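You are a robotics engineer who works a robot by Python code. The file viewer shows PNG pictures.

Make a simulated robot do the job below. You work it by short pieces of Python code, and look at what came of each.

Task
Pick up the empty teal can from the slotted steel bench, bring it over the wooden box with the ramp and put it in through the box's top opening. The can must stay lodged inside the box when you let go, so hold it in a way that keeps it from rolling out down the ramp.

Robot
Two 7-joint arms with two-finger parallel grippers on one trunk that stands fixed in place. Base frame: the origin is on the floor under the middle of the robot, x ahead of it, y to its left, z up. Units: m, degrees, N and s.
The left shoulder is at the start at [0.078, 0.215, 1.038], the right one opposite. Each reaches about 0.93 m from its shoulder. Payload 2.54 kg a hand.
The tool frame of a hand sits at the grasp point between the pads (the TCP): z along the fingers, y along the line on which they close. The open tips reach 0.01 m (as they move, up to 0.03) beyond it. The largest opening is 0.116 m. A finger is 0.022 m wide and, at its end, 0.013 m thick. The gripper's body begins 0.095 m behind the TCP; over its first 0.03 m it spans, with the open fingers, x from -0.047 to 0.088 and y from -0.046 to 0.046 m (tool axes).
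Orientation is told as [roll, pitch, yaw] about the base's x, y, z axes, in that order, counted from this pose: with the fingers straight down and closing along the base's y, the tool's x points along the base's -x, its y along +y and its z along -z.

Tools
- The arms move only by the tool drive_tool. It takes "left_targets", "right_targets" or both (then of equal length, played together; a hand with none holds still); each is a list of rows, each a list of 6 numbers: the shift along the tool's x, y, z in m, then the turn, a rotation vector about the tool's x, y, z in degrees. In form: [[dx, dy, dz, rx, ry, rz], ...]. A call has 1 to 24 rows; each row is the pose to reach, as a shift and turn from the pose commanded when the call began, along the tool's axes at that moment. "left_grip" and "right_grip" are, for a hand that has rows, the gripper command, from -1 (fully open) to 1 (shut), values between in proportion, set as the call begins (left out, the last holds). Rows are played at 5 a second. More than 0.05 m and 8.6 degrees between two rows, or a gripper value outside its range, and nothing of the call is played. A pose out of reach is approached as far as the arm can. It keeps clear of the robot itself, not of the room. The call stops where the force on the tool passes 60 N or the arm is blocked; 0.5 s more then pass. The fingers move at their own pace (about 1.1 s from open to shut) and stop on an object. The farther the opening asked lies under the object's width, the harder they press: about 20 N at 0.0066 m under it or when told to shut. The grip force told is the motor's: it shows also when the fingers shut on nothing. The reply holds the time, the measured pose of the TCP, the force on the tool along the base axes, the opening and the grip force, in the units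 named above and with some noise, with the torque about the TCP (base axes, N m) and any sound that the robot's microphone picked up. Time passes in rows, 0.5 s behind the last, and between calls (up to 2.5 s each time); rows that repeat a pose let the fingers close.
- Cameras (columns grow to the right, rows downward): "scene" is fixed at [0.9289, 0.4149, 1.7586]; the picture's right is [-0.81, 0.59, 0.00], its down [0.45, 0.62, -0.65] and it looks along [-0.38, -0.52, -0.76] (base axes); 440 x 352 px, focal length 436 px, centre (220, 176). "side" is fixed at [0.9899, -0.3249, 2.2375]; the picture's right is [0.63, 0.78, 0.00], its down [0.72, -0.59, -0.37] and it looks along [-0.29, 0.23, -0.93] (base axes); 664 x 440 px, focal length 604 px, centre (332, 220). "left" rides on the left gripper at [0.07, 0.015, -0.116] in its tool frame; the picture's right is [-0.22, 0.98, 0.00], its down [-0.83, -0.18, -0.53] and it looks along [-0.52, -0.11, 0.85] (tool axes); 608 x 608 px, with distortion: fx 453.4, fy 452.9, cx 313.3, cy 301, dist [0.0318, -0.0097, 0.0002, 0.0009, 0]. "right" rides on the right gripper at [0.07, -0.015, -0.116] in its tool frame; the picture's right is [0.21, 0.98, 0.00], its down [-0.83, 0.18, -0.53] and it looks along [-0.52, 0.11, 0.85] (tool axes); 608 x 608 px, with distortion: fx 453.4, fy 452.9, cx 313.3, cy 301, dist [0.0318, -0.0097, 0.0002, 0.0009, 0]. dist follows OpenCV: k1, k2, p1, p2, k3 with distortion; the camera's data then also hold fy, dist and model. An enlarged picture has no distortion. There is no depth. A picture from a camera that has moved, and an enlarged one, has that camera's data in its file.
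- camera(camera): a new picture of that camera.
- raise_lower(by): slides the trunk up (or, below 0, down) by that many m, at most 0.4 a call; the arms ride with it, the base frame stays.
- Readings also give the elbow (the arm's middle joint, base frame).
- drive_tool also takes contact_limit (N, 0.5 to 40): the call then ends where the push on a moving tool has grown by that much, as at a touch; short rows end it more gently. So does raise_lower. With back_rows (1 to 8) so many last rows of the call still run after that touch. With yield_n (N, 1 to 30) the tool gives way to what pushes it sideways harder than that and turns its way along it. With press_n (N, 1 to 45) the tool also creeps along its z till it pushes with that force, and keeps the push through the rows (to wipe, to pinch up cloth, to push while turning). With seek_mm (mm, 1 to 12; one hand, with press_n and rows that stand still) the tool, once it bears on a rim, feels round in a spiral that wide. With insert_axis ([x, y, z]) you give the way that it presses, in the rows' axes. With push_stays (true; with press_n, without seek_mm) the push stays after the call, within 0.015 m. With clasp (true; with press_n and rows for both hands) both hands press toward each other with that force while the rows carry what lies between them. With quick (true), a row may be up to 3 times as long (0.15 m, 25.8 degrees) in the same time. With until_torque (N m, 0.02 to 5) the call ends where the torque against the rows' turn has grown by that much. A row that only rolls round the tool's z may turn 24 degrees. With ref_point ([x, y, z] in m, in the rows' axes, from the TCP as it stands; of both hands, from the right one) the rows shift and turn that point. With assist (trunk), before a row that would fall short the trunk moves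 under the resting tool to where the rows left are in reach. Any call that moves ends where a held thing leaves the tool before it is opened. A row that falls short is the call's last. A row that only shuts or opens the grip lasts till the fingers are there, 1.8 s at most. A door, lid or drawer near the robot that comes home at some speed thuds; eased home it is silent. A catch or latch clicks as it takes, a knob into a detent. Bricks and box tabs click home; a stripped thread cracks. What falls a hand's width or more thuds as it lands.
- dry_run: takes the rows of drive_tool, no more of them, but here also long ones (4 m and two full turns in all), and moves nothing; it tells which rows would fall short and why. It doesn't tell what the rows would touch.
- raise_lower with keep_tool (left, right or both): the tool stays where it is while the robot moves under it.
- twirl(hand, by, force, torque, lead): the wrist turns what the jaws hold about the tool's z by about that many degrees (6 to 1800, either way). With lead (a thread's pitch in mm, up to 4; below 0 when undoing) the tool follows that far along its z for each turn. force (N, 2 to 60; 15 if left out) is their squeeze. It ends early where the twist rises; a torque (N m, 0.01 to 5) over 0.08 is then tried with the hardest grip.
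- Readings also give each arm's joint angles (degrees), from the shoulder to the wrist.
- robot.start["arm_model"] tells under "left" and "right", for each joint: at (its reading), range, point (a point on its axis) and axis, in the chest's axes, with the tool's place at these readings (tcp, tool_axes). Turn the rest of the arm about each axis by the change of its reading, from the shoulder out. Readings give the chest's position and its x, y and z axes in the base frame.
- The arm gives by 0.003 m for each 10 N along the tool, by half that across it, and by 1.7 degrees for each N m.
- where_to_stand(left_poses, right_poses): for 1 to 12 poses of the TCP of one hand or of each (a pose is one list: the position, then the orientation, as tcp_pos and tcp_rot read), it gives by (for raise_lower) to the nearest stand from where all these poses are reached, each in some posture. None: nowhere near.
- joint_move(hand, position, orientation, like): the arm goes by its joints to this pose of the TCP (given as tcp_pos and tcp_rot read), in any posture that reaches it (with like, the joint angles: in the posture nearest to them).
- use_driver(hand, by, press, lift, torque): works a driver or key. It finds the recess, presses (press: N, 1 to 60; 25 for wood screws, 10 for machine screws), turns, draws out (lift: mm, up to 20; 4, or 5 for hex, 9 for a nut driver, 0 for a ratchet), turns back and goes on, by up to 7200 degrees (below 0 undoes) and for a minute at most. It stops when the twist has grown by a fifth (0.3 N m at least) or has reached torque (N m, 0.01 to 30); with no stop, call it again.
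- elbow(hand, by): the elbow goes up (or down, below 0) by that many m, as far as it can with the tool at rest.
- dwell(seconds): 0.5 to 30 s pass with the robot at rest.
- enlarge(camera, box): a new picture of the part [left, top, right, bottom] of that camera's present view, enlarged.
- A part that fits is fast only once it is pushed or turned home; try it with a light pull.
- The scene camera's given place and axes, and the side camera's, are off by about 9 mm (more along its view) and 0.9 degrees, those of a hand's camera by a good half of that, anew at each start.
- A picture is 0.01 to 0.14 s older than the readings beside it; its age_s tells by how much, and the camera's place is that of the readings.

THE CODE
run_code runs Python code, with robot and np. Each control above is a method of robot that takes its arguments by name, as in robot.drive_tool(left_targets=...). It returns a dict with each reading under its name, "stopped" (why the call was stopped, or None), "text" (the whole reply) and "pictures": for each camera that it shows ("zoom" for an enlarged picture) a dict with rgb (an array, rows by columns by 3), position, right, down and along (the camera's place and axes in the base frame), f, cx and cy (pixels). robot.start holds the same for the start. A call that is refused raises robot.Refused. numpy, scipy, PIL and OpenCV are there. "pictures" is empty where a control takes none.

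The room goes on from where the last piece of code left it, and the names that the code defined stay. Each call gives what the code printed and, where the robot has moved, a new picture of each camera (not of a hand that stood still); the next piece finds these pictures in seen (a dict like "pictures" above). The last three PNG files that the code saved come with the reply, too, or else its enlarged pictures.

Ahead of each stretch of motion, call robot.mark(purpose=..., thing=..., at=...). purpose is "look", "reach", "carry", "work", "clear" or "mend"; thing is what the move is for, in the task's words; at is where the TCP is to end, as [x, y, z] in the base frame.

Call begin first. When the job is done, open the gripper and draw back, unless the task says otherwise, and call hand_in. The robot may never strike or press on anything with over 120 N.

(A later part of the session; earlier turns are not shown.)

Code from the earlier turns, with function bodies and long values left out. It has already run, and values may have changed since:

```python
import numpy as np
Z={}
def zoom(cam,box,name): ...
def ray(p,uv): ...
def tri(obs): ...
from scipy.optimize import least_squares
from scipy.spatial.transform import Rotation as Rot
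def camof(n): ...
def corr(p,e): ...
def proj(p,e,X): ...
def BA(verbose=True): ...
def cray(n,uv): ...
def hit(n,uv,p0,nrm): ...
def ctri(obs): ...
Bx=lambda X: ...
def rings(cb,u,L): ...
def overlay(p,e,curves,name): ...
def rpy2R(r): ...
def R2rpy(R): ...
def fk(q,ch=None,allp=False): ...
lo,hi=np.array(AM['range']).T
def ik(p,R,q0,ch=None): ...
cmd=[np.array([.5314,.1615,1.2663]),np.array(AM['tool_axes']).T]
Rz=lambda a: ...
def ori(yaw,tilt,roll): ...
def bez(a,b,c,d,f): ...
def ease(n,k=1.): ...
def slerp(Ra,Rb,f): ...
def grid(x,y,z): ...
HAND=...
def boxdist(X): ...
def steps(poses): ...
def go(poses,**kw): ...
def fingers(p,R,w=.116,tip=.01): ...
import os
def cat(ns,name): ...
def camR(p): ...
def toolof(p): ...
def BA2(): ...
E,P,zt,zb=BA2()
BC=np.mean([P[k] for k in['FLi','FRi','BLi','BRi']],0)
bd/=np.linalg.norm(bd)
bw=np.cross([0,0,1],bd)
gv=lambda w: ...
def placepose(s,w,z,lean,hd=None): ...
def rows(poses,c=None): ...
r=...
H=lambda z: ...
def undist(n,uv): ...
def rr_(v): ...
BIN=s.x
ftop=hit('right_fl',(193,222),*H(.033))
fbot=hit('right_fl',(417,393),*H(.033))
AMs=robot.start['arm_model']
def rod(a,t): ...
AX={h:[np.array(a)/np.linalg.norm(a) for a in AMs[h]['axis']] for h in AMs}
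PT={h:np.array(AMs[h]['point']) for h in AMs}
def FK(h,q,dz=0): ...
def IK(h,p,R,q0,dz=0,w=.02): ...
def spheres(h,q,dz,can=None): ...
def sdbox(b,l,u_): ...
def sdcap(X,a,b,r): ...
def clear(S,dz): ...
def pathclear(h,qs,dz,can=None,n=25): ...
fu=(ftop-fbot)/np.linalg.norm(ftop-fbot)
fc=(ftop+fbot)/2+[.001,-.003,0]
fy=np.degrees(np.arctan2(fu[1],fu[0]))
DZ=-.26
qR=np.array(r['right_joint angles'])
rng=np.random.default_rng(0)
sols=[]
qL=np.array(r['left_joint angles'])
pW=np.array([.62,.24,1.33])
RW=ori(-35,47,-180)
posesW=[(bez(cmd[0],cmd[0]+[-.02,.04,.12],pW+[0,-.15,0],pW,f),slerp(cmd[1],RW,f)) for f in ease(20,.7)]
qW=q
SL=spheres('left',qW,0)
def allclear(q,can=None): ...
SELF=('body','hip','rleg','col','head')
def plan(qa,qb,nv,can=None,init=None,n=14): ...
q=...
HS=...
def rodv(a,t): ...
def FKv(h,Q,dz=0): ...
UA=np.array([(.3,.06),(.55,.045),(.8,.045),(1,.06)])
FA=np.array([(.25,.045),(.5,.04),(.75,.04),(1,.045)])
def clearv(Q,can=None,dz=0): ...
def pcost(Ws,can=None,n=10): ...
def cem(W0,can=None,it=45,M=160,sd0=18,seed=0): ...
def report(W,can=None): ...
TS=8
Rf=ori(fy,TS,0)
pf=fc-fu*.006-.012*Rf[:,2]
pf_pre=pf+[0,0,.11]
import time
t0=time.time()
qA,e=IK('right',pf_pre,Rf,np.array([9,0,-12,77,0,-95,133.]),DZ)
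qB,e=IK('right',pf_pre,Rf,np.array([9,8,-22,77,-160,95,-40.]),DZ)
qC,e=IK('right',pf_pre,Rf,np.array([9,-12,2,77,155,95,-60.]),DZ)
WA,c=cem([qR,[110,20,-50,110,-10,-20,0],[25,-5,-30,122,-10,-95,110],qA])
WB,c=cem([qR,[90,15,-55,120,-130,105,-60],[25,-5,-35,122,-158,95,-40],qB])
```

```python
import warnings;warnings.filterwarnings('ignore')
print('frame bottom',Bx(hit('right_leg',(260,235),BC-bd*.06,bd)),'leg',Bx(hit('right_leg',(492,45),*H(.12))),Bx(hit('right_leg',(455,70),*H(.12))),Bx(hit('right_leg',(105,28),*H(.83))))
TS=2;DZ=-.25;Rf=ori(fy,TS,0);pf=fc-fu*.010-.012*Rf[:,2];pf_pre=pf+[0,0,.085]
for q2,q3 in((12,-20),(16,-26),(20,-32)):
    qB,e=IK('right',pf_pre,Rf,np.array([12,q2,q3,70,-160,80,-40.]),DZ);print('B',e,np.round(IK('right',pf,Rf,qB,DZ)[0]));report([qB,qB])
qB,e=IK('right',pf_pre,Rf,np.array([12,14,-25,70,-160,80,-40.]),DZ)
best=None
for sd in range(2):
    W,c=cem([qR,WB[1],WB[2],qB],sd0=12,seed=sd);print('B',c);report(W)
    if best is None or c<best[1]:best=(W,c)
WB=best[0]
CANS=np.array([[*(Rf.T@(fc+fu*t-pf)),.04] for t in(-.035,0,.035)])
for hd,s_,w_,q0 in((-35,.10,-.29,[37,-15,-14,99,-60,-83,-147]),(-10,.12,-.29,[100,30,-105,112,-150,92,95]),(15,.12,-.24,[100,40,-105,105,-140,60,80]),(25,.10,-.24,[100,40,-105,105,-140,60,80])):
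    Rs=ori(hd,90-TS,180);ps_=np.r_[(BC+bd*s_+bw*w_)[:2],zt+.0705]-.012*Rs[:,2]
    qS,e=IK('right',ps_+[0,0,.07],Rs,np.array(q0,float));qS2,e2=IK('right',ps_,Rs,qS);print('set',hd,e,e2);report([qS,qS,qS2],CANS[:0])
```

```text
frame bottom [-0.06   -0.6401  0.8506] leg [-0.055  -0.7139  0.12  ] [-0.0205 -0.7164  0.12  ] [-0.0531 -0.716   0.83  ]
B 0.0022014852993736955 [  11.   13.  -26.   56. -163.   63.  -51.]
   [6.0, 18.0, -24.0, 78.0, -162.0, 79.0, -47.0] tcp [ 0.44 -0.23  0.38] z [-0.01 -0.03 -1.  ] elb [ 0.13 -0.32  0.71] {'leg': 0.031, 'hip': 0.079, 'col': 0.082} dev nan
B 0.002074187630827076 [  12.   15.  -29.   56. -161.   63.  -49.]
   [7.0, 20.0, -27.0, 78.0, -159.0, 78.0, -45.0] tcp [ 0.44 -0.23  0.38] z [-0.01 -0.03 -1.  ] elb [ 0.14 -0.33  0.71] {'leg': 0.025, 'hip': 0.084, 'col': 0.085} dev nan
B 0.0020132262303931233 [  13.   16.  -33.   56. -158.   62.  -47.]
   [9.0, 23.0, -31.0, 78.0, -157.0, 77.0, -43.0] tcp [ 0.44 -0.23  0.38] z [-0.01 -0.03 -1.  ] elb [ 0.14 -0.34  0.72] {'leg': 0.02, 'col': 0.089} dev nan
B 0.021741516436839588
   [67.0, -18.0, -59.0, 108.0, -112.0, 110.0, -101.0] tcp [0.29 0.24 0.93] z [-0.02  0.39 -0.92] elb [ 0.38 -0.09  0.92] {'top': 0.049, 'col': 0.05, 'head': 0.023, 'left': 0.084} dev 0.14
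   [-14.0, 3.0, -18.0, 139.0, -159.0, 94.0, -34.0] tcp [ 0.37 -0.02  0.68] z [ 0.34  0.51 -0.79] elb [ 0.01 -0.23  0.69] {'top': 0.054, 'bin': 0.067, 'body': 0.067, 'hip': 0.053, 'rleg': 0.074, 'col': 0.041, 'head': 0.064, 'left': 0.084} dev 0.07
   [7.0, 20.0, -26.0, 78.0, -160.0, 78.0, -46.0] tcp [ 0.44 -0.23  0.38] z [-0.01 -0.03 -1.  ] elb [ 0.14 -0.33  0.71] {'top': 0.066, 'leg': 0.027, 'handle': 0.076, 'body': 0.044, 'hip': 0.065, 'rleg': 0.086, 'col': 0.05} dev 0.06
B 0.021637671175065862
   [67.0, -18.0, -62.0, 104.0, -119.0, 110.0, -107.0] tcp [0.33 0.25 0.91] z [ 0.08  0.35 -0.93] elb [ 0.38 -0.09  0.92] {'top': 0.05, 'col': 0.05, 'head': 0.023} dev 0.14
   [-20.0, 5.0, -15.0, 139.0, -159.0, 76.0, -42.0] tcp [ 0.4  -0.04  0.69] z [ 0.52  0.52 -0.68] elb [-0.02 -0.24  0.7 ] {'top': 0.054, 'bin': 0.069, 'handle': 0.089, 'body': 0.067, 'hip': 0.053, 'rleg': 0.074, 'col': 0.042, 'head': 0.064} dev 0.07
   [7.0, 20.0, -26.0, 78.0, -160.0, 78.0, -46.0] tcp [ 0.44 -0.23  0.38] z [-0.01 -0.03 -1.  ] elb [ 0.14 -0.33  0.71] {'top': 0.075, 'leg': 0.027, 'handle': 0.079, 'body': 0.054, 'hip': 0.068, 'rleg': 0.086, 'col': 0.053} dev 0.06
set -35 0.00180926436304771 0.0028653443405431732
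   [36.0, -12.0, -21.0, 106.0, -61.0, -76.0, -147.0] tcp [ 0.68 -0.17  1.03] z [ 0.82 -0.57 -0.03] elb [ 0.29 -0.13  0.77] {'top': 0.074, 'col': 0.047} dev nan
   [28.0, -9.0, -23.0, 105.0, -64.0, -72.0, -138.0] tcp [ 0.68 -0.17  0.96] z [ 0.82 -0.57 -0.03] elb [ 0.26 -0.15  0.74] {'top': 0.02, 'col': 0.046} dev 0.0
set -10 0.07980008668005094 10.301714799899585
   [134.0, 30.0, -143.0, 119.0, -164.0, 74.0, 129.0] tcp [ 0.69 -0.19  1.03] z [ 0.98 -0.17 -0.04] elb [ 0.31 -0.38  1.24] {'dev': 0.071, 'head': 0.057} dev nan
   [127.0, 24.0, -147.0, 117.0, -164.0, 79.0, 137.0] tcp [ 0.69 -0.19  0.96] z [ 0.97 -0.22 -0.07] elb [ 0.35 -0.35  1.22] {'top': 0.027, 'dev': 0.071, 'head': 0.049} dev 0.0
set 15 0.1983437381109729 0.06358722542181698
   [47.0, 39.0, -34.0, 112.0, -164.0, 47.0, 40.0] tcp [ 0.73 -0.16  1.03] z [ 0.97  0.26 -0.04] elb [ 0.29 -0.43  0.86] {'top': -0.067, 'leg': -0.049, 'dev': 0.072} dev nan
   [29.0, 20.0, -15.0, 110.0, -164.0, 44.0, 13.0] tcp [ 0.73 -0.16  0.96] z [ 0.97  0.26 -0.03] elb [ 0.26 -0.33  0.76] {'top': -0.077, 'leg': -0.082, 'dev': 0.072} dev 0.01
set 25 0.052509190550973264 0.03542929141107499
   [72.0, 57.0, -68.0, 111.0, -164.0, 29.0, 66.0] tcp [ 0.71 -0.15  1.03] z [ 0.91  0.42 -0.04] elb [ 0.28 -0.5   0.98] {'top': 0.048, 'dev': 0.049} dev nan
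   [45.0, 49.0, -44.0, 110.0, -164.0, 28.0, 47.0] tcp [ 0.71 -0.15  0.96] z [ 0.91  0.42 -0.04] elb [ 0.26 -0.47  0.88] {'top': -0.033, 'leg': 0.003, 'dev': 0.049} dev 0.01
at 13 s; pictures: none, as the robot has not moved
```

```python
def brief(r):
    for k in r:
        if k in('text','pictures'):continue
        if any(s in k for s in('stopped','tcp','contact_force','mean','width','gripper_force','joint angles','elbow','trunk','heard','time')):print(' ',k,r[k])
    for l in r['text'].split('\n'):
        if not l.startswith(('left_','right_','chest','time','trunk')):print('  >',l)
def go(poses,**kw):
    r=robot.drive_tool(left_targets=rows(poses),**kw)
    if r['stopped'] is None: cmd[:]=[poses[-1][0].copy(),poses[-1][1].copy()]
    else: cmd[:]=[np.array(r['left_tcp_pos']),rpy2R(r['left_tcp_rot'])]
    brief(r);return r
cmdR=[None,None]
def jm(q,dz=0):
    p,R,_=FK('right',q,dz)
    r=robot.joint_move(hand='right',position=p.tolist(),orientation=R2rpy(R).tolist(),like=[float(x) for x in q])
    cmdR[:]=[p,R];print('aim',np.round(q,1));brief(r);return r
robot.mark(purpose='mend',thing='empty teal can',at=pW.tolist())
r=go(posesW,left_grip=-1)
qW=np.array(r['left_joint angles']);WB[0]=r['right_joint angles'];report(WB)
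c,_=clearv(WB[0]+(WB[1]-WB[0])*np.linspace(0,1,40)[:,None])
if r['stopped'] is None and c['left'].min()>.04:
    robot.mark(purpose='mend',thing='empty teal can',at=pf.tolist())
    r=jm(WB[1])
```

```text
stopped None
  time 17.7
  left_tcp_pos [0.6222, 0.2409, 1.329]
  left_tcp_rot [-0.1, 47.3, 144.8]
  left_contact_force [-0.4, 0.3, 0.3]
  left_width 0.1159
  left_gripper_force 0.0
  left_joint angles [152.1, 38.6, -118.4, 60.2, 135.7, -78.6, 167.6]
  left_elbow [0.2166, 0.4179, 1.2832]
  right_tcp_pos [0.3066, -0.128, 1.2655]
  right_tcp_rot [0.1, 0.1, 0.1]
  right_contact_force [-0.3, 0.5, 0.7]
  right_width 0.1163
  right_gripper_force 0.1
  right_joint angles [169.0, 31.3, -112.4, 88.1, -24.2, 115.2, -121.3]
  right_elbow [0.145, -0.3798, 1.3367]
  trunk travel left (down, up) [-0.274, 0.015]
  > left joints allow a turn about the tool's z of: [340.0, -10.0]
   [67.0, -18.0, -62.0, 104.0, -119.0, 110.0, -107.0] tcp [0.33 0.25 0.91] z [ 0.08  0.35 -0.93] elb [ 0.38 -0.09  0.92] {'top': 0.05, 'col': 0.05, 'head': 0.023} dev 0.14
   [-20.0, 5.0, -15.0, 139.0, -159.0, 76.0, -42.0] tcp [ 0.4  -0.04  0.69] z [ 0.52  0.52 -0.68] elb [-0.02 -0.24  0.7 ] {'top': 0.054, 'bin': 0.069, 'handle': 0.089, 'body': 0.067, 'hip': 0.053, 'rleg': 0.074, 'col': 0.042, 'head': 0.064} dev 0.07
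   [7.0, 20.0, -26.0, 78.0, -160.0, 78.0, -46.0] tcp [ 0.44 -0.23  0.38] z [-0.01 -0.03 -1.  ] elb [ 0.14 -0.33  0.71] {'top': 0.075, 'leg': 0.027, 'handle': 0.079, 'body': 0.054, 'hip': 0.068, 'rleg': 0.086, 'col': 0.053} dev 0.06
aim [  67.3  -18.   -61.8  103.9 -118.9  110.  -107.3]
  stopped None
  time 21.4
  left_tcp_pos [0.6223, 0.2413, 1.329]
  left_tcp_rot [-0.4, 47.3, 144.7]
  left_contact_force [0.5, 0.0, -0.7]
  left_width 0.1159
  left_gripper_force 0.0
  left_joint angles [152.1, 38.5, -118.4, 60.0, 135.7, -78.8, 167.5]
  left_elbow [0.2194, 0.4197, 1.2834]
  right_tcp_pos [0.3256, 0.2528, 0.9053]
  right_tcp_rot [14.8, -14.5, 29.8]
  right_contact_force [0.6, -0.1, -0.2]
  right_width 0.1163
  right_gripper_force 0.1
  right_joint angles [81.3, -12.2, -70.0, 103.6, -105.9, 96.3, -101.4]
  right_elbow [0.415, -0.1222, 0.9925]
  trunk travel left (down, up) [-0.274, 0.015]
at 21 s; pictures: scene, right, left, side
```

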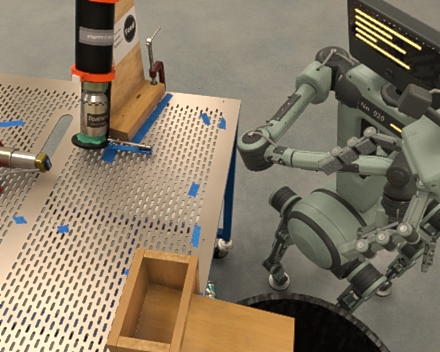

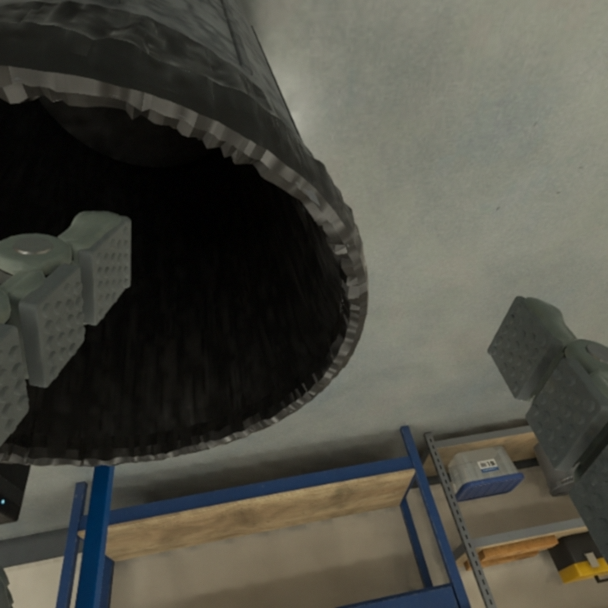

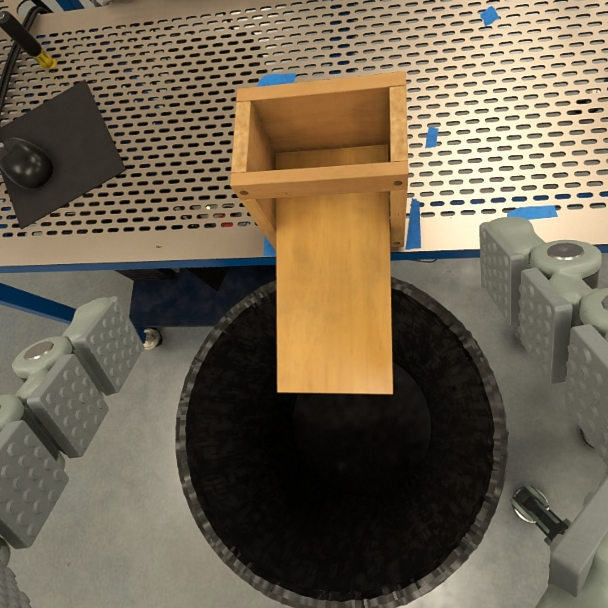

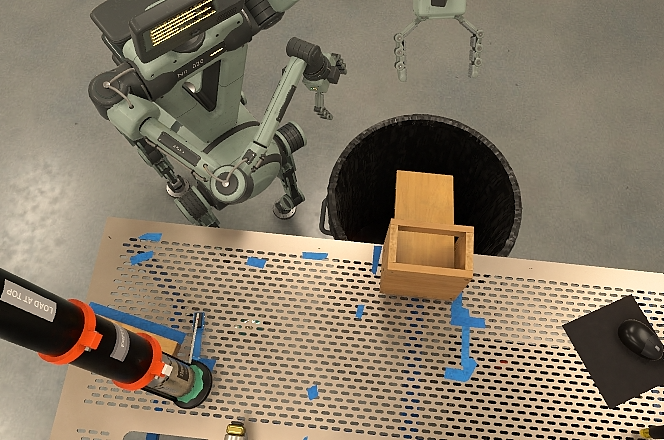

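```python
a=robot.camera(camera='side');print(a.keys())
_clear=clear
def clear(S,dz):
    o=_clear(S,dz);X=S[:,:3];b=np.stack([(X-BC)@bd,(X-BC)@bw,X[:,2]],1)
    o['leg']=sdbox(b,[-.06,-.755,0],[-.012,-.706,.85])-S[:,3];o['top']=sdbox(b,[-.063,-.752,.84],[1,1,.889])-S[:,3]
    o['under']=sdbox(b,[.22,-.75,0],[1,1,.85])-S[:,3];o['head']=sdbox(X-[0,0,dz],[-.05,-.14,1.15],[.14,.14,1.36])-S[:,3]
    return o
mid=(lo+hi)/2;hr=(hi-lo)/2
def cem(W0,can=None,it=50,M=160,sd0=18,seed=0):
    g=np.random.default_rng(seed);W0=np.array(W0,float);mu=W0[1:-1].copy();sd=np.full(mu.shape,sd0*1.)
    for i in range(it):
        V=np.clip(mu+sd*g.standard_normal((M,)+mu.shape),mid-.83*hr,mid+.83*hr);V[0]=np.clip(mu,mid-.83*hr,mid+.83*hr)
        Ws=np.concatenate([np.tile(W0[:1],(M,1,1)),V,np.tile(W0[-1:],(M,1,1))],1);c=pcost(Ws,can,14);e=V[np.argsort(c)[:M//8]]
        sd=.6*sd+.4*np.sqrt(((e-mu)**2).mean(0));mu=e.mean(0)
    W=np.vstack([W0[:1],mu,W0[-1:]]);return W,pcost(W[None],can,14)[0]
qN=np.array(r['right_joint angles'])
TS=10;Rf=ori(fy,TS,0);pf=fc-fu*.008-.012*Rf[:,2];pf_pre=pf+[0,0,.095]
qA,e=IK('right',pf_pre,Rf,np.array([8,4,-14,77,0,-90,125.]),DZ);report([qA,qA])
print('long brace',Bx(hit('scene_0',(135,240),*H(.2))))
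for init in([[-10,0,-20,125,-100,40,-40]],[[-10,0,-20,125,-30,-70,20]],[[0,0,-30,125,-135,70,-40],[-10,5,-15,90,-60,0,40]],[[35,-8,-50,125,-50,-30,-40],[0,0,-25,125,-10,-80,60]]):
    W,c=cem([qN]+init+[qA],sd0=14);print(c);report(W);globals()['Wc%d'%len([k for k in globals() if k.startswith('Wc')])]=W
```

```text
dict_keys(['stopped', 'text', 'taken', 'pictures'])
   [6.0, 6.0, -13.0, 77.0, -1.0, -87.0, 126.0] tcp [ 0.44 -0.23  0.39] z [-0.07 -0.16 -0.98] elb [ 0.13 -0.25  0.69] {'hip': 0.05, 'rleg': 0.074, 'col': 0.062} dev nan
long brace [ 0.3315 -0.6155  0.2   ]
0.02138065292963623
   [-46.0, 5.0, -2.0, 132.0, -84.0, 40.0, -36.0] tcp [ 0.34 -0.05  0.73] z [ 0.71  0.71 -0.01] elb [-0.16 -0.24  0.78] {'top': 0.016, 'body': 0.068, 'hip': 0.053, 'rleg': 0.074, 'col': 0.034, 'head': 0.079} dev 0.07
   [6.0, 6.0, -13.0, 77.0, -1.0, -87.0, 126.0] tcp [ 0.44 -0.23  0.39] z [-0.07 -0.16 -0.98] elb [ 0.13 -0.25  0.69] {'top': 0.067, 'body': 0.087, 'hip': 0.034, 'rleg': 0.056, 'col': 0.054} dev 0.14
0.021285692577036622
   [-46.0, 4.0, 2.0, 132.0, -74.0, 43.0, 62.0] tcp [ 0.35 -0.07  0.76] z [0.72 0.69 0.09] elb [-0.16 -0.24  0.78] {'top': 0.016, 'body': 0.067, 'hip': 0.053, 'rleg': 0.074, 'col': 0.033, 'head': 0.079, 'left': 0.081} dev 0.08
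   [6.0, 6.0, -13.0, 77.0, -1.0, -87.0, 126.0] tcp [ 0.44 -0.23  0.39] z [-0.07 -0.16 -0.98] elb [ 0.13 -0.25  0.69] {'top': 0.078, 'hip': 0.035, 'rleg': 0.059, 'col': 0.054} dev 0.14
0.021637075656273066
   [-5.0, -1.0, -20.0, 123.0, -101.0, 77.0, -11.0] tcp [0.34 0.13 0.83] z [-0.07  1.   -0.01] elb [ 0.06 -0.2   0.69] {'top': 0.016, 'bin': 0.081, 'body': 0.068, 'hip': 0.053, 'rleg': 0.074, 'col': 0.035, 'head': 0.079} dev 0.04
   [-34.0, 21.0, -20.0, 126.0, -57.0, 7.0, 52.0] tcp [ 0.41 -0.05  0.71] z [ 0.83  0.55 -0.01] elb [-0.09 -0.34  0.75] {'top': 0.079, 'bin': 0.081, 'body': 0.074, 'hip': 0.068, 'rleg': 0.09, 'col': 0.035} dev 0.04
   [6.0, 6.0, -13.0, 77.0, -1.0, -87.0, 126.0] tcp [ 0.44 -0.23  0.39] z [-0.07 -0.16 -0.98] elb [ 0.13 -0.25  0.69] {'handle': 0.079, 'body': 0.083, 'hip': 0.043, 'rleg': 0.066, 'col': 0.062} dev 0.1
0.01987566964103981
   [16.0, -9.0, -52.0, 99.0, -93.0, 56.0, -58.0] tcp [0.29 0.33 0.86] z [-0.34  0.94  0.1 ] elb [ 0.19 -0.15  0.71] {'top': 0.023, 'body': 0.053, 'hip': 0.062, 'rleg': 0.083, 'col': 0.037, 'head': 0.079} dev 0.04
   [-16.0, 24.0, -35.0, 129.0, -29.0, -35.0, 101.0] tcp [ 0.46 -0.04  0.71] z [ 0.9   0.35 -0.27] elb [ 0.   -0.35  0.72] {'top': 0.08, 'bin': 0.08, 'handle': 0.084, 'body': 0.053, 'hip': 0.053, 'rleg': 0.074, 'col': 0.037} dev 0.11
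   [6.0, 6.0, -13.0, 77.0, -1.0, -87.0, 126.0] tcp [ 0.44 -0.23  0.39] z [-0.07 -0.16 -0.98] elb [ 0.13 -0.25  0.69] {'bin': 0.087, 'handle': 0.078, 'body': 0.078, 'hip': 0.05, 'rleg': 0.074, 'col': 0.062} dev 0.07
at 21 s; pictures: none, as the robot has not moved
```

```python
r=robot.elbow(hand='right',by=-.085);brief(r)
qN=np.array(r['right_joint angles'])
W,c=cem([qN,[-35,12,-10,130,-65,25,55],qA],sd0=10);print(c);report(W)
```

```text
stopped None
  time 22.5
  left_tcp_pos [0.6221, 0.2409, 1.3291]
  left_tcp_rot [-0.4, 47.2, 144.6]
  left_contact_force [0.1, -1.1, -0.3]
  left_width 0.1159
  left_gripper_force 0.0
  left_joint angles [152.1, 38.6, -118.4, 60.1, 135.7, -78.7, 167.5]
  left_elbow [0.2194, 0.4197, 1.2834]
  right_tcp_pos [0.3253, 0.2527, 0.9052]
  right_tcp_rot [14.8, -14.4, 29.9]
  right_contact_force [0.0, 0.6, -0.6]
  right_width 0.1163
  right_gripper_force 0.0
  right_joint angles [65.0, -19.5, -60.3, 103.6, -121.3, 112.5, -108.7]
  right_elbow [0.3739, -0.0837, 0.9118]
  trunk travel left (down, up) [-0.274, 0.015]
0.0062721443848458135
   [-30.0, 10.0, -18.0, 126.0, -77.0, 23.0, 65.0] tcp [0.41 0.01 0.78] z [0.72 0.67 0.17] elb [-0.08 -0.27  0.73] {'top': 0.065, 'body': 0.067, 'hip': 0.053, 'rleg': 0.074, 'col': 0.043} dev 0.04
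   [6.0, 6.0, -13.0, 77.0, -1.0, -87.0, 126.0] tcp [ 0.44 -0.23  0.39] z [-0.07 -0.16 -0.98] elb [ 0.13 -0.25  0.69] {'top': 0.08, 'bin': 0.078, 'handle': 0.079, 'body': 0.086, 'hip': 0.042, 'rleg': 0.064, 'col': 0.059} dev 0.14
at 22 s; pictures: scene, side
```

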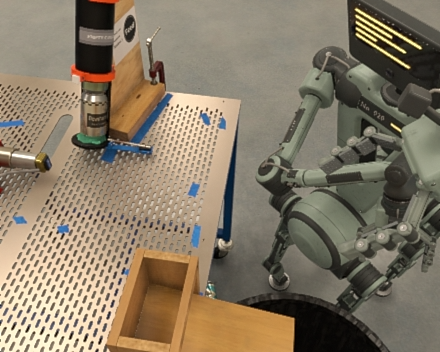

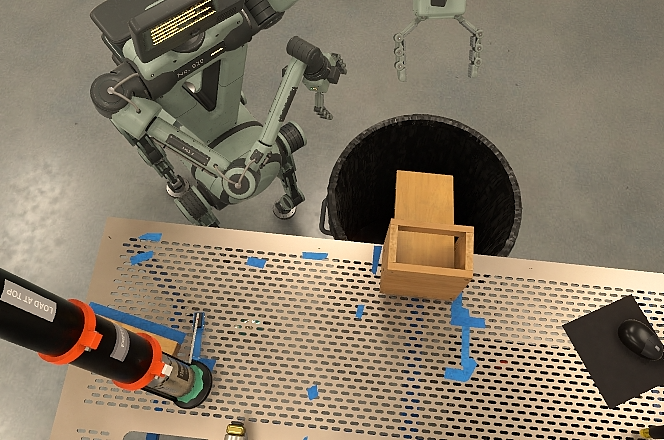

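```python
def swivel(q,amt):
    p,R,_=FK('right',q);J=np.zeros((6,7))
    for i in range(7):
        d=np.zeros(7);d[i]=.1;pp,RR,_=FK('right',q+d);J[:,i]=np.r_[pp-p,Rot.from_matrix(RR@R.T).as_rotvec()]
    n=np.linalg.svd(J)[2][-1];n*=np.sign(n[1]);return IK('right',p,R,q+n*amt)[0]
ok=True
for amt in(-25,25):
    v=swivel(W[1],amt);report([qN,v]);c,_=clearv(qN+(v-qN)*np.linspace(0,1,40)[:,None]);ok&=min(c[k].min() for k in('top','leg','bin','handle','ramp'))>.02
if ok:
    r=jm(W[1]);qV=np.array(r['right_joint angles'])
    for amt in(-25,0,25):report([qV,swivel(qA,amt)])
```

```text
[-34.0, -4.0, -11.0, 126.0, -87.0, 37.0, 69.0] tcp [0.41 0.01 0.78] z [0.72 0.67 0.17] elb [-0.1  -0.19  0.74] {'top': 0.066, 'body': 0.039, 'hip': 0.06, 'rleg': 0.082, 'col': -0.012, 'left': 0.087} dev 0.05
   [-27.0, 18.0, -24.0, 126.0, -63.0, 14.0, 55.0] tcp [0.41 0.01 0.78] z [0.72 0.67 0.17] elb [-0.06 -0.32  0.73] {'top': 0.061, 'body': 0.089, 'hip': 0.056, 'rleg': 0.078, 'col': 0.046} dev 0.05
Traceback (most recent call last):
  File "code31", line 10, in <module>
    r=jm(W[1]);qV=np.array(r['right_joint angles'])
  File "code28", line 15, in jm
    r=robot.joint_move(hand='right',position=p.tolist(),orientation=R2rpy(R).tolist(),like=[float(x) for x in q])
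Refused: it found no way there; nothing moved
at 22 s; pictures: scene, side
```

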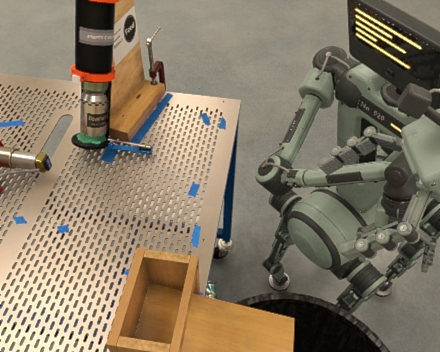

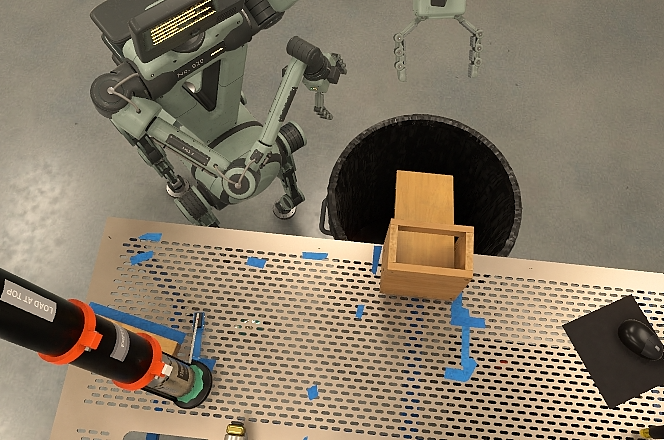

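```python
cmdR[:]=[np.array(r['right_tcp_pos']),rpy2R(r['right_tcp_rot'])]
def jposes(qs,ns,dz=0):
    out=[]
    for a,b,n in zip(qs,qs[1:],ns):out+=[FK('right',a+(b-a)*f,dz)[:2] for f in np.arange(1,n+1)/n]
    return out
report([qN,qA])
ps=jposes([qN,W[1]],[20]);print(robot.dry_run(right_targets=rows(ps,cmdR))['text'])
ps=jposes([qN,W[1],qA],[12,12]);print(robot.dry_run(right_targets=rows(ps,cmdR))['text'])
print(np.round(rows(ps,cmdR),2)[::3])
for q in(W[1],qA):
    p,R,J=FK('right',q);print(np.round(J[5],3),robot.where_to_stand(right_poses=[p.tolist()+R2rpy(R).tolist()])['text'])
```

```text
[6.0, 6.0, -13.0, 77.0, -1.0, -87.0, 126.0] tcp [ 0.44 -0.23  0.39] z [-0.07 -0.16 -0.98] elb [ 0.13 -0.25  0.69] {'top': -0.049, 'box': -0.008, 'ramp': -0.046, 'bin': 0.043, 'handle': 0.045, 'hip': 0.05, 'rleg': 0.074, 'col': 0.046, 'left': 0.084} dev 0.41
right hand would fall short: row 20 (row 20: the arm would meet the robot's body; short by 0.038 m and 345.0 degrees; another posture of the arm reaches the last pose; with assist the robot looks for a place from which the rows are in reach)
right hand would fall short: row 12, 13, 14, 15, 16, 17, 18, 19, 20, 21, 22, 23, 24 (row 12: the arm would meet the robot's body; short by 0.062 m and 334.0 degrees; another posture of the arm reaches the last pose; with assist the robot looks for a place from which the rows are in reach)
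[[  0.01   0.02   0.01 -13.3    6.59  18.78]
 [  0.02   0.04  -0.01 -42.47  40.85  78.04]
 [ -0.    -0.03  -0.02 -54.73  96.53 129.91]
 [  0.02  -0.17   0.01 -48.16 181.38 145.08]
 [  0.07  -0.33   0.06  10.68 -82.31 -14.05]
 [  0.07  -0.49   0.13  12.47 -75.53  33.13]
 [  0.13  -0.59   0.22  16.73 -61.07  78.89]
 [  0.21  -0.61   0.3   26.17 -37.7  119.77]]
[ 0.238 -0.148  0.737] by: 0.0
[ 0.459 -0.189  0.621] by: -0.1
at 22 s; pictures: scene, side
```

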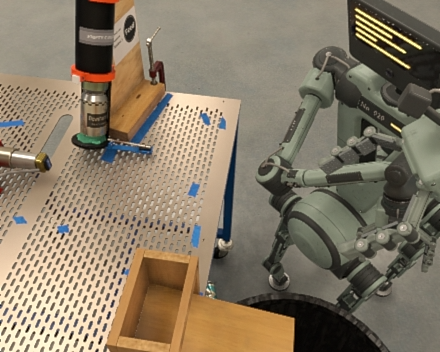

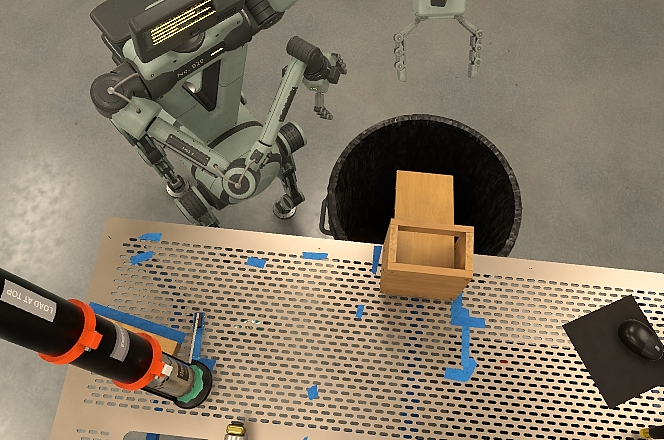

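```python
TS=24;DZ=-.26
Rf=Rot.from_rotvec(fu*np.radians(6)).as_matrix()@ori(fy,TS,180);print(Rf[:,2],ori(fy,TS,180)[:,2])
pf=fc-fu*.006-.013*Rf[:,2];pf_pre=pf-.09*Rf[:,2]+[0,0,.015]
qA,e=IK('right',pf_pre,Rf,np.array([12,8,-28,70,0,-94,-46.]),DZ);report([qA,qA]);print(IK('right',pf,Rf,qA,DZ))
W,c=cem([qN,[-25,12,-22,126,-77,23,-70],qA],sd0=10);print(c);report(W)
ps=jposes([qN,W[1],qA],[12,12]);print(robot.dry_run(right_targets=rows(ps,cmdR))['text']);print(np.round(rows(ps,cmdR),0)[1::3,3:])
for p in(pf_pre-[0,0,DZ],pf_pre,pf):print(robot.where_to_stand(right_poses=[p.tolist()+R2rpy(Rf).tolist()])['text'])
```

```text
[-0.0759 -0.4108 -0.9085] [-0.1633 -0.3725 -0.9135]
   [13.0, 6.0, -31.0, 70.0, -8.0, -94.0, -37.0] tcp [ 0.45 -0.19  0.4 ] z [-0.08 -0.41 -0.91] elb [ 0.17 -0.24  0.7 ] {'handle': 0.069, 'hip': 0.052, 'rleg': 0.074, 'col': 0.062} dev nan
(array([ 16.6819,   3.9854, -30.6946,  46.1659,  -7.8479, -74.3423,
       -34.6816]), np.float64(0.008440750640984407))
0.006464842326323856
   [-27.0, 9.0, -22.0, 127.0, -98.0, 20.0, -54.0] tcp [0.42 0.03 0.78] z [0.73 0.68 0.11] elb [-0.07 -0.26  0.72] {'top': 0.065, 'bin': 0.087, 'body': 0.067, 'hip': 0.053, 'rleg': 0.074, 'col': 0.044} dev 0.04
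   [13.0, 6.0, -31.0, 70.0, -8.0, -94.0, -37.0] tcp [ 0.45 -0.19  0.4 ] z [-0.08 -0.41 -0.91] elb [ 0.17 -0.24  0.7 ] {'top': 0.072, 'bin': 0.079, 'handle': 0.069, 'body': 0.064, 'hip': 0.041, 'rleg': 0.061, 'col': 0.052} dev 0.14
right hand would fall short: row 14, 15, 16, 17, 18, 19, 20 (row 14: the arm would meet the robot's body; short by 0.023 m and 6.0 degrees; another posture of the arm reaches the last pose; with assist the robot looks for a place from which the rows are in reach)
[[ -26.    8.   19.]
 [ -58.   19.   54.]
 [ -85.   28.   93.]
 [-107.   29.  130.]
 [-138.   29.  152.]
 [-171.   18.  172.]
 [  57.   10.  -58.]
 [  32.   32.  -38.]]
by: -0.1
by: -0.2
by: None
at 22 s; pictures: scene, side
```

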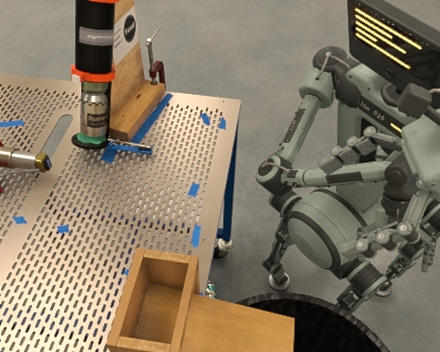

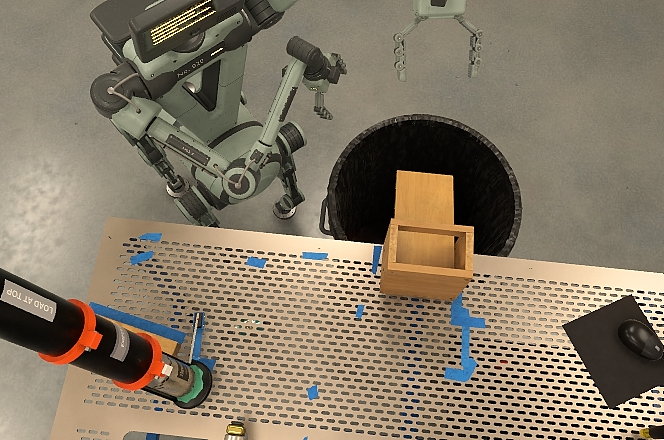

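```python
zoom('side',[160,100,320,240],'side_body');zoom('scene',[250,170,400,320],'scene_body')
def capcurves(a,b,r):
    a=np.array(a);b=np.array(b);d=(b-a)/np.linalg.norm(b-a);x=np.cross(d,[0,0.01,1]);x/=np.linalg.norm(x);y=np.cross(d,x);t=np.linspace(0,2*np.pi,40)[:,None]
    return [c+r*(np.cos(t)*m+np.sin(t)*n) for c in(a,b) for m,n in((x,y),(x,d))]
cur=capcurves([-.3,0,.52],[.16,0,.52],.13)+capcurves([.2,-.18,.52],[.2,.18,.52],.07)
for n in('side_body','scene_body','right_n'):overlay(Z[n],E[camof(n)],cur,'ov_'+n)
for n in('side_body','scene_body'):os.remove(n+'.png')
for f in np.linspace(0,1,13):
    q=W[1]+(qA-W[1])*f;p,R,J=FK('right',q);c,_=clearv(q[None]);print(np.round(q),np.round(J[3],2),np.round(J[5],2),np.round(p+R@[.075,-.015,-.13],2),{k:round(float(c[k][0]),3) for k in SELF})
```

```text
side_body (440, 664, 3) {'position': array([ 0.9899, -0.3249,  2.2375]), 'right': array([0.6301, 0.7765, 0.    ]), 'down': array([ 0.721 , -0.5851, -0.3713]), 'along': array([-0.2883,  0.234 , -0.9285]), 'f': 1899.7, 'cx': 621.1, 'cy': 377.1, 'age_s': 0.047}
scene_body (352, 440, 3) {'position': array([0.9289, 0.4149, 1.7586]), 'right': array([-0.8081,  0.589 ,  0.    ]), 'down': array([ 0.4486,  0.6154, -0.6481]), 'along': array([-0.3818, -0.5238, -0.7615]), 'f': 1022.6, 'cx': -26.4, 'cy': 14.1, 'age_s': 0.019}
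[-27.   9. -22. 127. -98.  20. -54.] [-0.07 -0.26  0.72] [ 0.25 -0.13  0.75] [ 0.33 -0.08  0.84] {'body': 0.104, 'hip': 0.117, 'rleg': 0.137, 'col': 0.052, 'head': 0.165}
[-24.   9. -23. 122. -91.  10. -52.] [-0.05 -0.26  0.71] [ 0.26 -0.12  0.74] [ 0.36 -0.1   0.82] {'body': 0.093, 'hip': 0.1, 'rleg': 0.121, 'col': 0.053, 'head': 0.167}
[-21.   8. -23. 118. -83.   1. -51.] [-0.03 -0.26  0.71] [ 0.28 -0.12  0.72] [ 0.39 -0.11  0.79] {'body': 0.081, 'hip': 0.086, 'rleg': 0.107, 'col': 0.056, 'head': 0.169}
[-17.   8. -24. 113. -76.  -9. -50.] [-0.01 -0.26  0.7 ] [ 0.3  -0.11  0.7 ] [ 0.41 -0.13  0.76] {'body': 0.073, 'hip': 0.074, 'rleg': 0.096, 'col': 0.058, 'head': 0.17}
[-14.   8. -25. 108. -68. -18. -48.] [ 0.01 -0.25  0.7 ] [ 0.32 -0.11  0.69] [ 0.43 -0.15  0.73] {'body': 0.067, 'hip': 0.066, 'rleg': 0.087, 'col': 0.057, 'head': 0.171}
[-11.   8. -26. 103. -61. -28. -47.] [ 0.03 -0.25  0.69] [ 0.34 -0.1   0.68] [ 0.45 -0.16  0.7 ] {'body': 0.064, 'hip': 0.055, 'rleg': 0.075, 'col': 0.057, 'head': 0.172}
[ -7.   7. -26.  99. -53. -37. -45.] [ 0.05 -0.25  0.69] [ 0.35 -0.1   0.66] [ 0.46 -0.17  0.66] {'body': 0.064, 'hip': 0.047, 'rleg': 0.067, 'col': 0.058, 'head': 0.173}
[ -4.   7. -27.  94. -46. -47. -44.] [ 0.07 -0.25  0.69] [ 0.37 -0.09  0.65] [ 0.46 -0.18  0.63] {'body': 0.066, 'hip': 0.042, 'rleg': 0.062, 'col': 0.058, 'head': 0.173}
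[ -1.   7. -28.  89. -38. -56. -42.] [ 0.09 -0.25  0.69] [ 0.39 -0.09  0.64] [ 0.46 -0.19  0.6 ] {'body': 0.068, 'hip': 0.042, 'rleg': 0.062, 'col': 0.058, 'head': 0.173}
[  3.   6. -29.  85. -31. -66. -41.] [ 0.11 -0.24  0.69] [ 0.41 -0.09  0.63] [ 0.46 -0.2   0.58] {'body': 0.071, 'hip': 0.044, 'rleg': 0.064, 'col': 0.059, 'head': 0.172}
[  6.   6. -29.  80. -23. -75. -40.] [ 0.13 -0.24  0.69] [ 0.43 -0.09  0.63] [ 0.45 -0.2   0.56] {'body': 0.078, 'hip': 0.043, 'rleg': 0.065, 'col': 0.06, 'head': 0.171}
[  9.   6. -30.  75. -16. -85. -38.] [ 0.15 -0.24  0.7 ] [ 0.45 -0.09  0.62] [ 0.45 -0.2   0.55] {'body': 0.087, 'hip': 0.046, 'rleg': 0.068, 'col': 0.061, 'head': 0.17}
[ 13.   6. -31.  70.  -8. -94. -37.] [ 0.17 -0.24  0.7 ] [ 0.47 -0.09  0.62] [ 0.44 -0.2   0.55] {'body': 0.096, 'hip': 0.052, 'rleg': 0.074, 'col': 0.062, 'head': 0.168}
at 22 s; pictures: ov_side_body.png, ov_scene_body.png, ov_right_n.png
```

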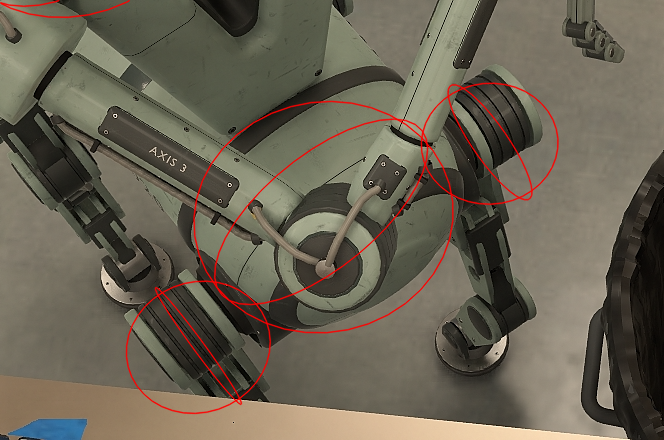

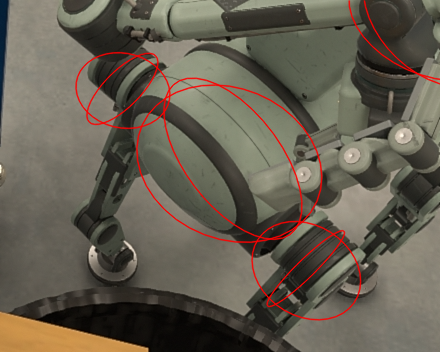

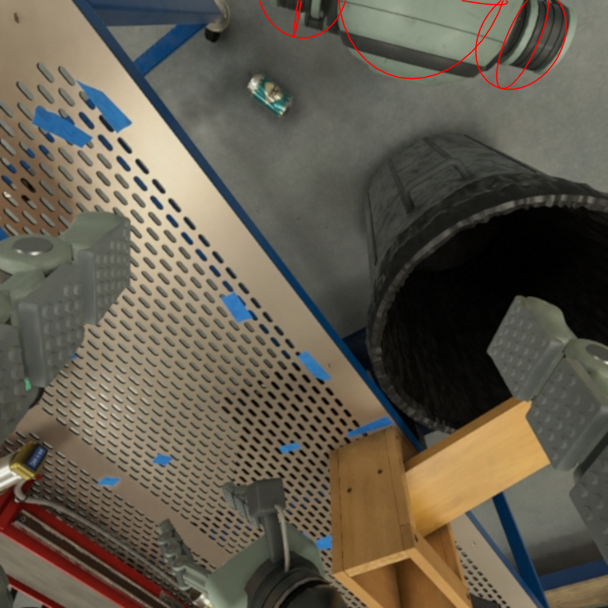

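```python
import re
def probe(a,b,R,n=20,via=[]):
    ps=[(np.array(v,float),R) for v in via]+[(np.array(a)+(np.array(b)-np.array(a))*f,R) for f in np.linspace(0,1,n)]
    t=robot.dry_run(right_targets=rows(ps,cmdR))['text'];m=re.search(r'\(row (\d+): (.*?); short by ([\d.]+) m and ([\d.]+)',t)
    print(a,b,'->',(np.round(ps[int(m[1])-1][0],3),m[1],m[2],m[3],m[4]) if m else t)
Rd=rpy2R([0,0,0])
probe([.2,0,.8],[.2,0,.55],Rd)
probe([.28,0,.8],[.28,0,.45],Rd)
probe([.34,0,.8],[.34,0,.4],Rd)
probe([.40,0,.8],[.40,0,.3],Rd)
probe([.44,-.05,.8],[.44,-.05,.3],Rd)
probe([.44,-.15,.8],[.44,-.22,.29],Rd)
probe([.28,-.17,.8],[.28,-.17,.4],Rd)
probe([.2,-.25,.8],[.2,-.25,.4],Rd,via=[[.35,-.1,.8]])
```

```text
[0.2, 0, 0.8] [0.2, 0, 0.55] -> (array([0.2, 0. , 0.8]), '1', 'joint 4 at its end (1 is at the shoulder)', '0.005', '0.0')
[0.28, 0, 0.8] [0.28, 0, 0.45] -> (array([0.28 , 0.   , 0.689]), '7', "the arm would meet the robot's body", '0.014', '0.0')
[0.34, 0, 0.8] [0.34, 0, 0.4] -> (array([0.34 , 0.   , 0.568]), '12', "the arm would meet the robot's body", '0.008', '0.0')
[0.4, 0, 0.8] [0.4, 0, 0.3] -> every row is in reach
[0.44, -0.05, 0.8] [0.44, -0.05, 0.3] -> every row is in reach
[0.44, -0.15, 0.8] [0.44, -0.22, 0.29] -> every row is in reach
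[0.28, -0.17, 0.8] [0.28, -0.17, 0.4] -> (array([ 0.28, -0.17,  0.8 ]), '1', 'joint 4 at its end (1 is at the shoulder)', '0.122', '10.0')
[0.2, -0.25, 0.8] [0.2, -0.25, 0.4] -> (array([ 0.2 , -0.25,  0.8 ]), '2', 'joint 4 at its end (1 is at the shoulder)', '0.164', '0.0')
at 22 s; pictures: scene, side
```

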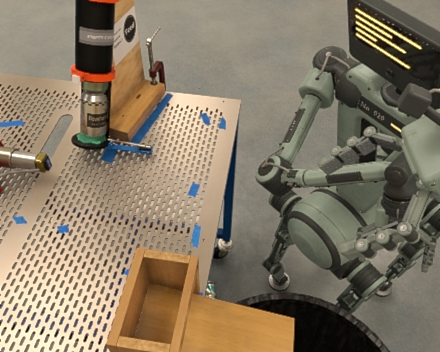

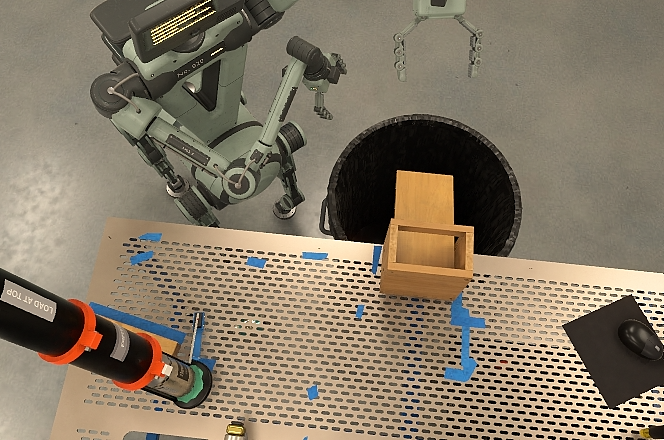

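```python
_clear2=clear
def clear(S,dz):
    o=_clear2(S,dz);Y=S[:,:3]-[0,0,dz]
    o['body']=sdbox(Y,[-.4,-.165,.38],[.275,.165,.668])-S[:,3];o['col']=sdbox(Y,[-.08,-.125,.6],[.15,.125,1.1])-S[:,3]
    return o
SELF=('hip','rleg','col','head')
TS=22;DZ=-.26
Rf=ori(fy,TS,180);pf=fc-fu*.008-.013*Rf[:,2];pf_pre=pf+[0,0,.095]
for q2,q3 in((12,-30),(16,-37),(20,-44)):
    q,e=IK('right',pf_pre,Rf,np.array([15,q2,q3,70,5,-94,-30.]),DZ);report([q,q]);q_=IK('right',pf,Rf,q,DZ)[0];report([q,q_])
qA,e=IK('right',pf_pre,Rf,np.array([15,14,-34,70,5,-94,-30.]),DZ)
W,c=cem([qN,[-15,22,-35,126,-60,10,-70],qA],sd0=10);print(c);report(W)
ps=jposes([qN,W[1]],[20]);print(robot.dry_run(right_targets=rows(ps,cmdR))['text']);print(np.round(rows(ps,cmdR),0)[1::3,3:])
```

```text
[15.0, 13.0, -34.0, 71.0, 6.0, -94.0, -39.0] tcp [ 0.44 -0.22  0.4 ] z [-0.15 -0.34 -0.93] elb [ 0.18 -0.28  0.71] {'leg': 0.06, 'body': 0.034, 'hip': 0.075, 'col': 0.051} dev nan
   [21.0, 6.0, -36.0, 43.0, 4.0, -75.0, -38.0] tcp [ 0.44 -0.22  0.31] z [-0.15 -0.34 -0.93] elb [ 0.22 -0.24  0.72] {'leg': 0.06, 'body': 0.008, 'hip': 0.059, 'rleg': 0.079, 'col': 0.038} dev 0.0
   [16.0, 15.0, -37.0, 71.0, 9.0, -94.0, -36.0] tcp [ 0.44 -0.22  0.4 ] z [-0.15 -0.34 -0.93] elb [ 0.19 -0.29  0.72] {'leg': 0.049, 'body': 0.04, 'hip': 0.082, 'col': 0.054} dev nan
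   [21.0, 7.0, -39.0, 43.0, 7.0, -75.0, -37.0] tcp [ 0.44 -0.22  0.31] z [-0.15 -0.34 -0.93] elb [ 0.22 -0.25  0.72] {'leg': 0.049, 'body': 0.012, 'hip': 0.062, 'rleg': 0.079, 'col': 0.04} dev 0.0
   [18.0, 17.0, -41.0, 71.0, 12.0, -94.0, -34.0] tcp [ 0.44 -0.22  0.4 ] z [-0.15 -0.34 -0.93] elb [ 0.2  -0.3   0.72] {'leg': 0.039, 'body': 0.045, 'hip': 0.089, 'col': 0.056} dev nan
   [22.0, 8.0, -43.0, 43.0, 10.0, -75.0, -35.0] tcp [ 0.44 -0.22  0.31] z [-0.15 -0.34 -0.93] elb [ 0.22 -0.25  0.72] {'leg': 0.039, 'body': 0.016, 'hip': 0.066, 'rleg': 0.079, 'col': 0.041} dev 0.0
0.040154178516855245
   [-25.0, 41.0, -20.0, 132.0, -40.0, 23.0, -143.0] tcp [ 0.37 -0.03  0.82] z [0.49 0.85 0.18] elb [-0.02 -0.44  0.78] {'top': 0.043, 'leg': 0.054, 'body': 0.035, 'hip': 0.086, 'col': -0.007} dev 0.04
   [16.0, 14.0, -36.0, 71.0, 8.0, -94.0, -37.0] tcp [ 0.44 -0.22  0.4 ] z [-0.15 -0.34 -0.93] elb [ 0.19 -0.29  0.71] {'top': 0.045, 'leg': 0.052, 'handle': 0.084, 'body': 0.035, 'hip': 0.076, 'col': 0.053} dev 0.15
every row is in reach
[[-16.   8.   2.]
 [-40.  15.   9.]
 [-61.  17.  21.]
 [-79.  14.  35.]
 [-91.   9.  53.]
 [-96.   1.  73.]
 [-94.  -6.  94.]]
at 22 s; pictures: scene, side
```

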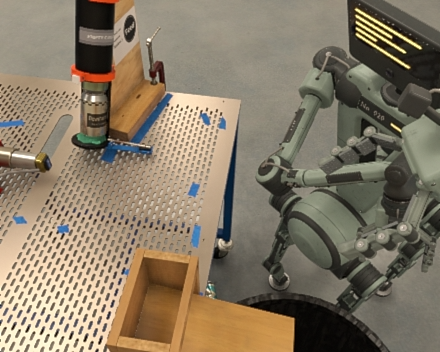

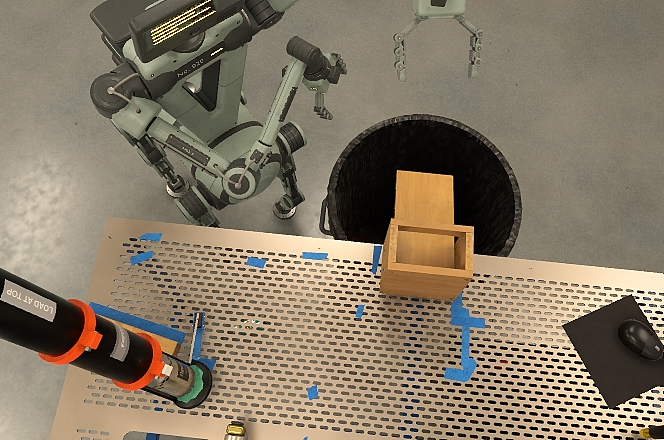

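```python
W2,c=cem([qN,[-5,15,-35,122,-100,60,-80],[-15,30,-25,118,-30,-10,-60],qA],sd0=10,it=60);print(c);report(W2)
c,_=clearv(qN+(W2[1]-qN)*np.linspace(0,1,40)[:,None])
if min(c[k].min() for k in('top','leg','bin','handle','ramp'))>.04 and c['body'].min()>.03:
    try:r=jm(W2[1])
    except robot.Refused as ex:print('refused',ex)
```

```text
0.04269948112010519
   [-4.0, 27.0, -45.0, 132.0, -77.0, 30.0, -79.0] tcp [0.28 0.13 0.87] z [0.07 0.97 0.24] elb [ 0.07 -0.36  0.72] {'top': 0.043, 'leg': 0.055, 'body': 0.035, 'hip': 0.086, 'col': -0.007} dev 0.06
   [-11.0, 42.0, -34.0, 132.0, 7.0, -21.0, -36.0] tcp [ 0.44 -0.03  0.73] z [ 0.71  0.66 -0.24] elb [ 0.04 -0.44  0.77] {'top': 0.048, 'leg': 0.079, 'bin': 0.088, 'handle': 0.086, 'body': 0.064, 'col': 0.039} dev 0.07
   [16.0, 14.0, -36.0, 71.0, 8.0, -94.0, -37.0] tcp [ 0.44 -0.22  0.4 ] z [-0.15 -0.34 -0.93] elb [ 0.19 -0.29  0.71] {'top': 0.072, 'leg': 0.047, 'handle': 0.073, 'body': 0.036, 'hip': 0.079, 'col': 0.053} dev 0.07
refused it found no way there; nothing moved
at 22 s; pictures: scene, side
```

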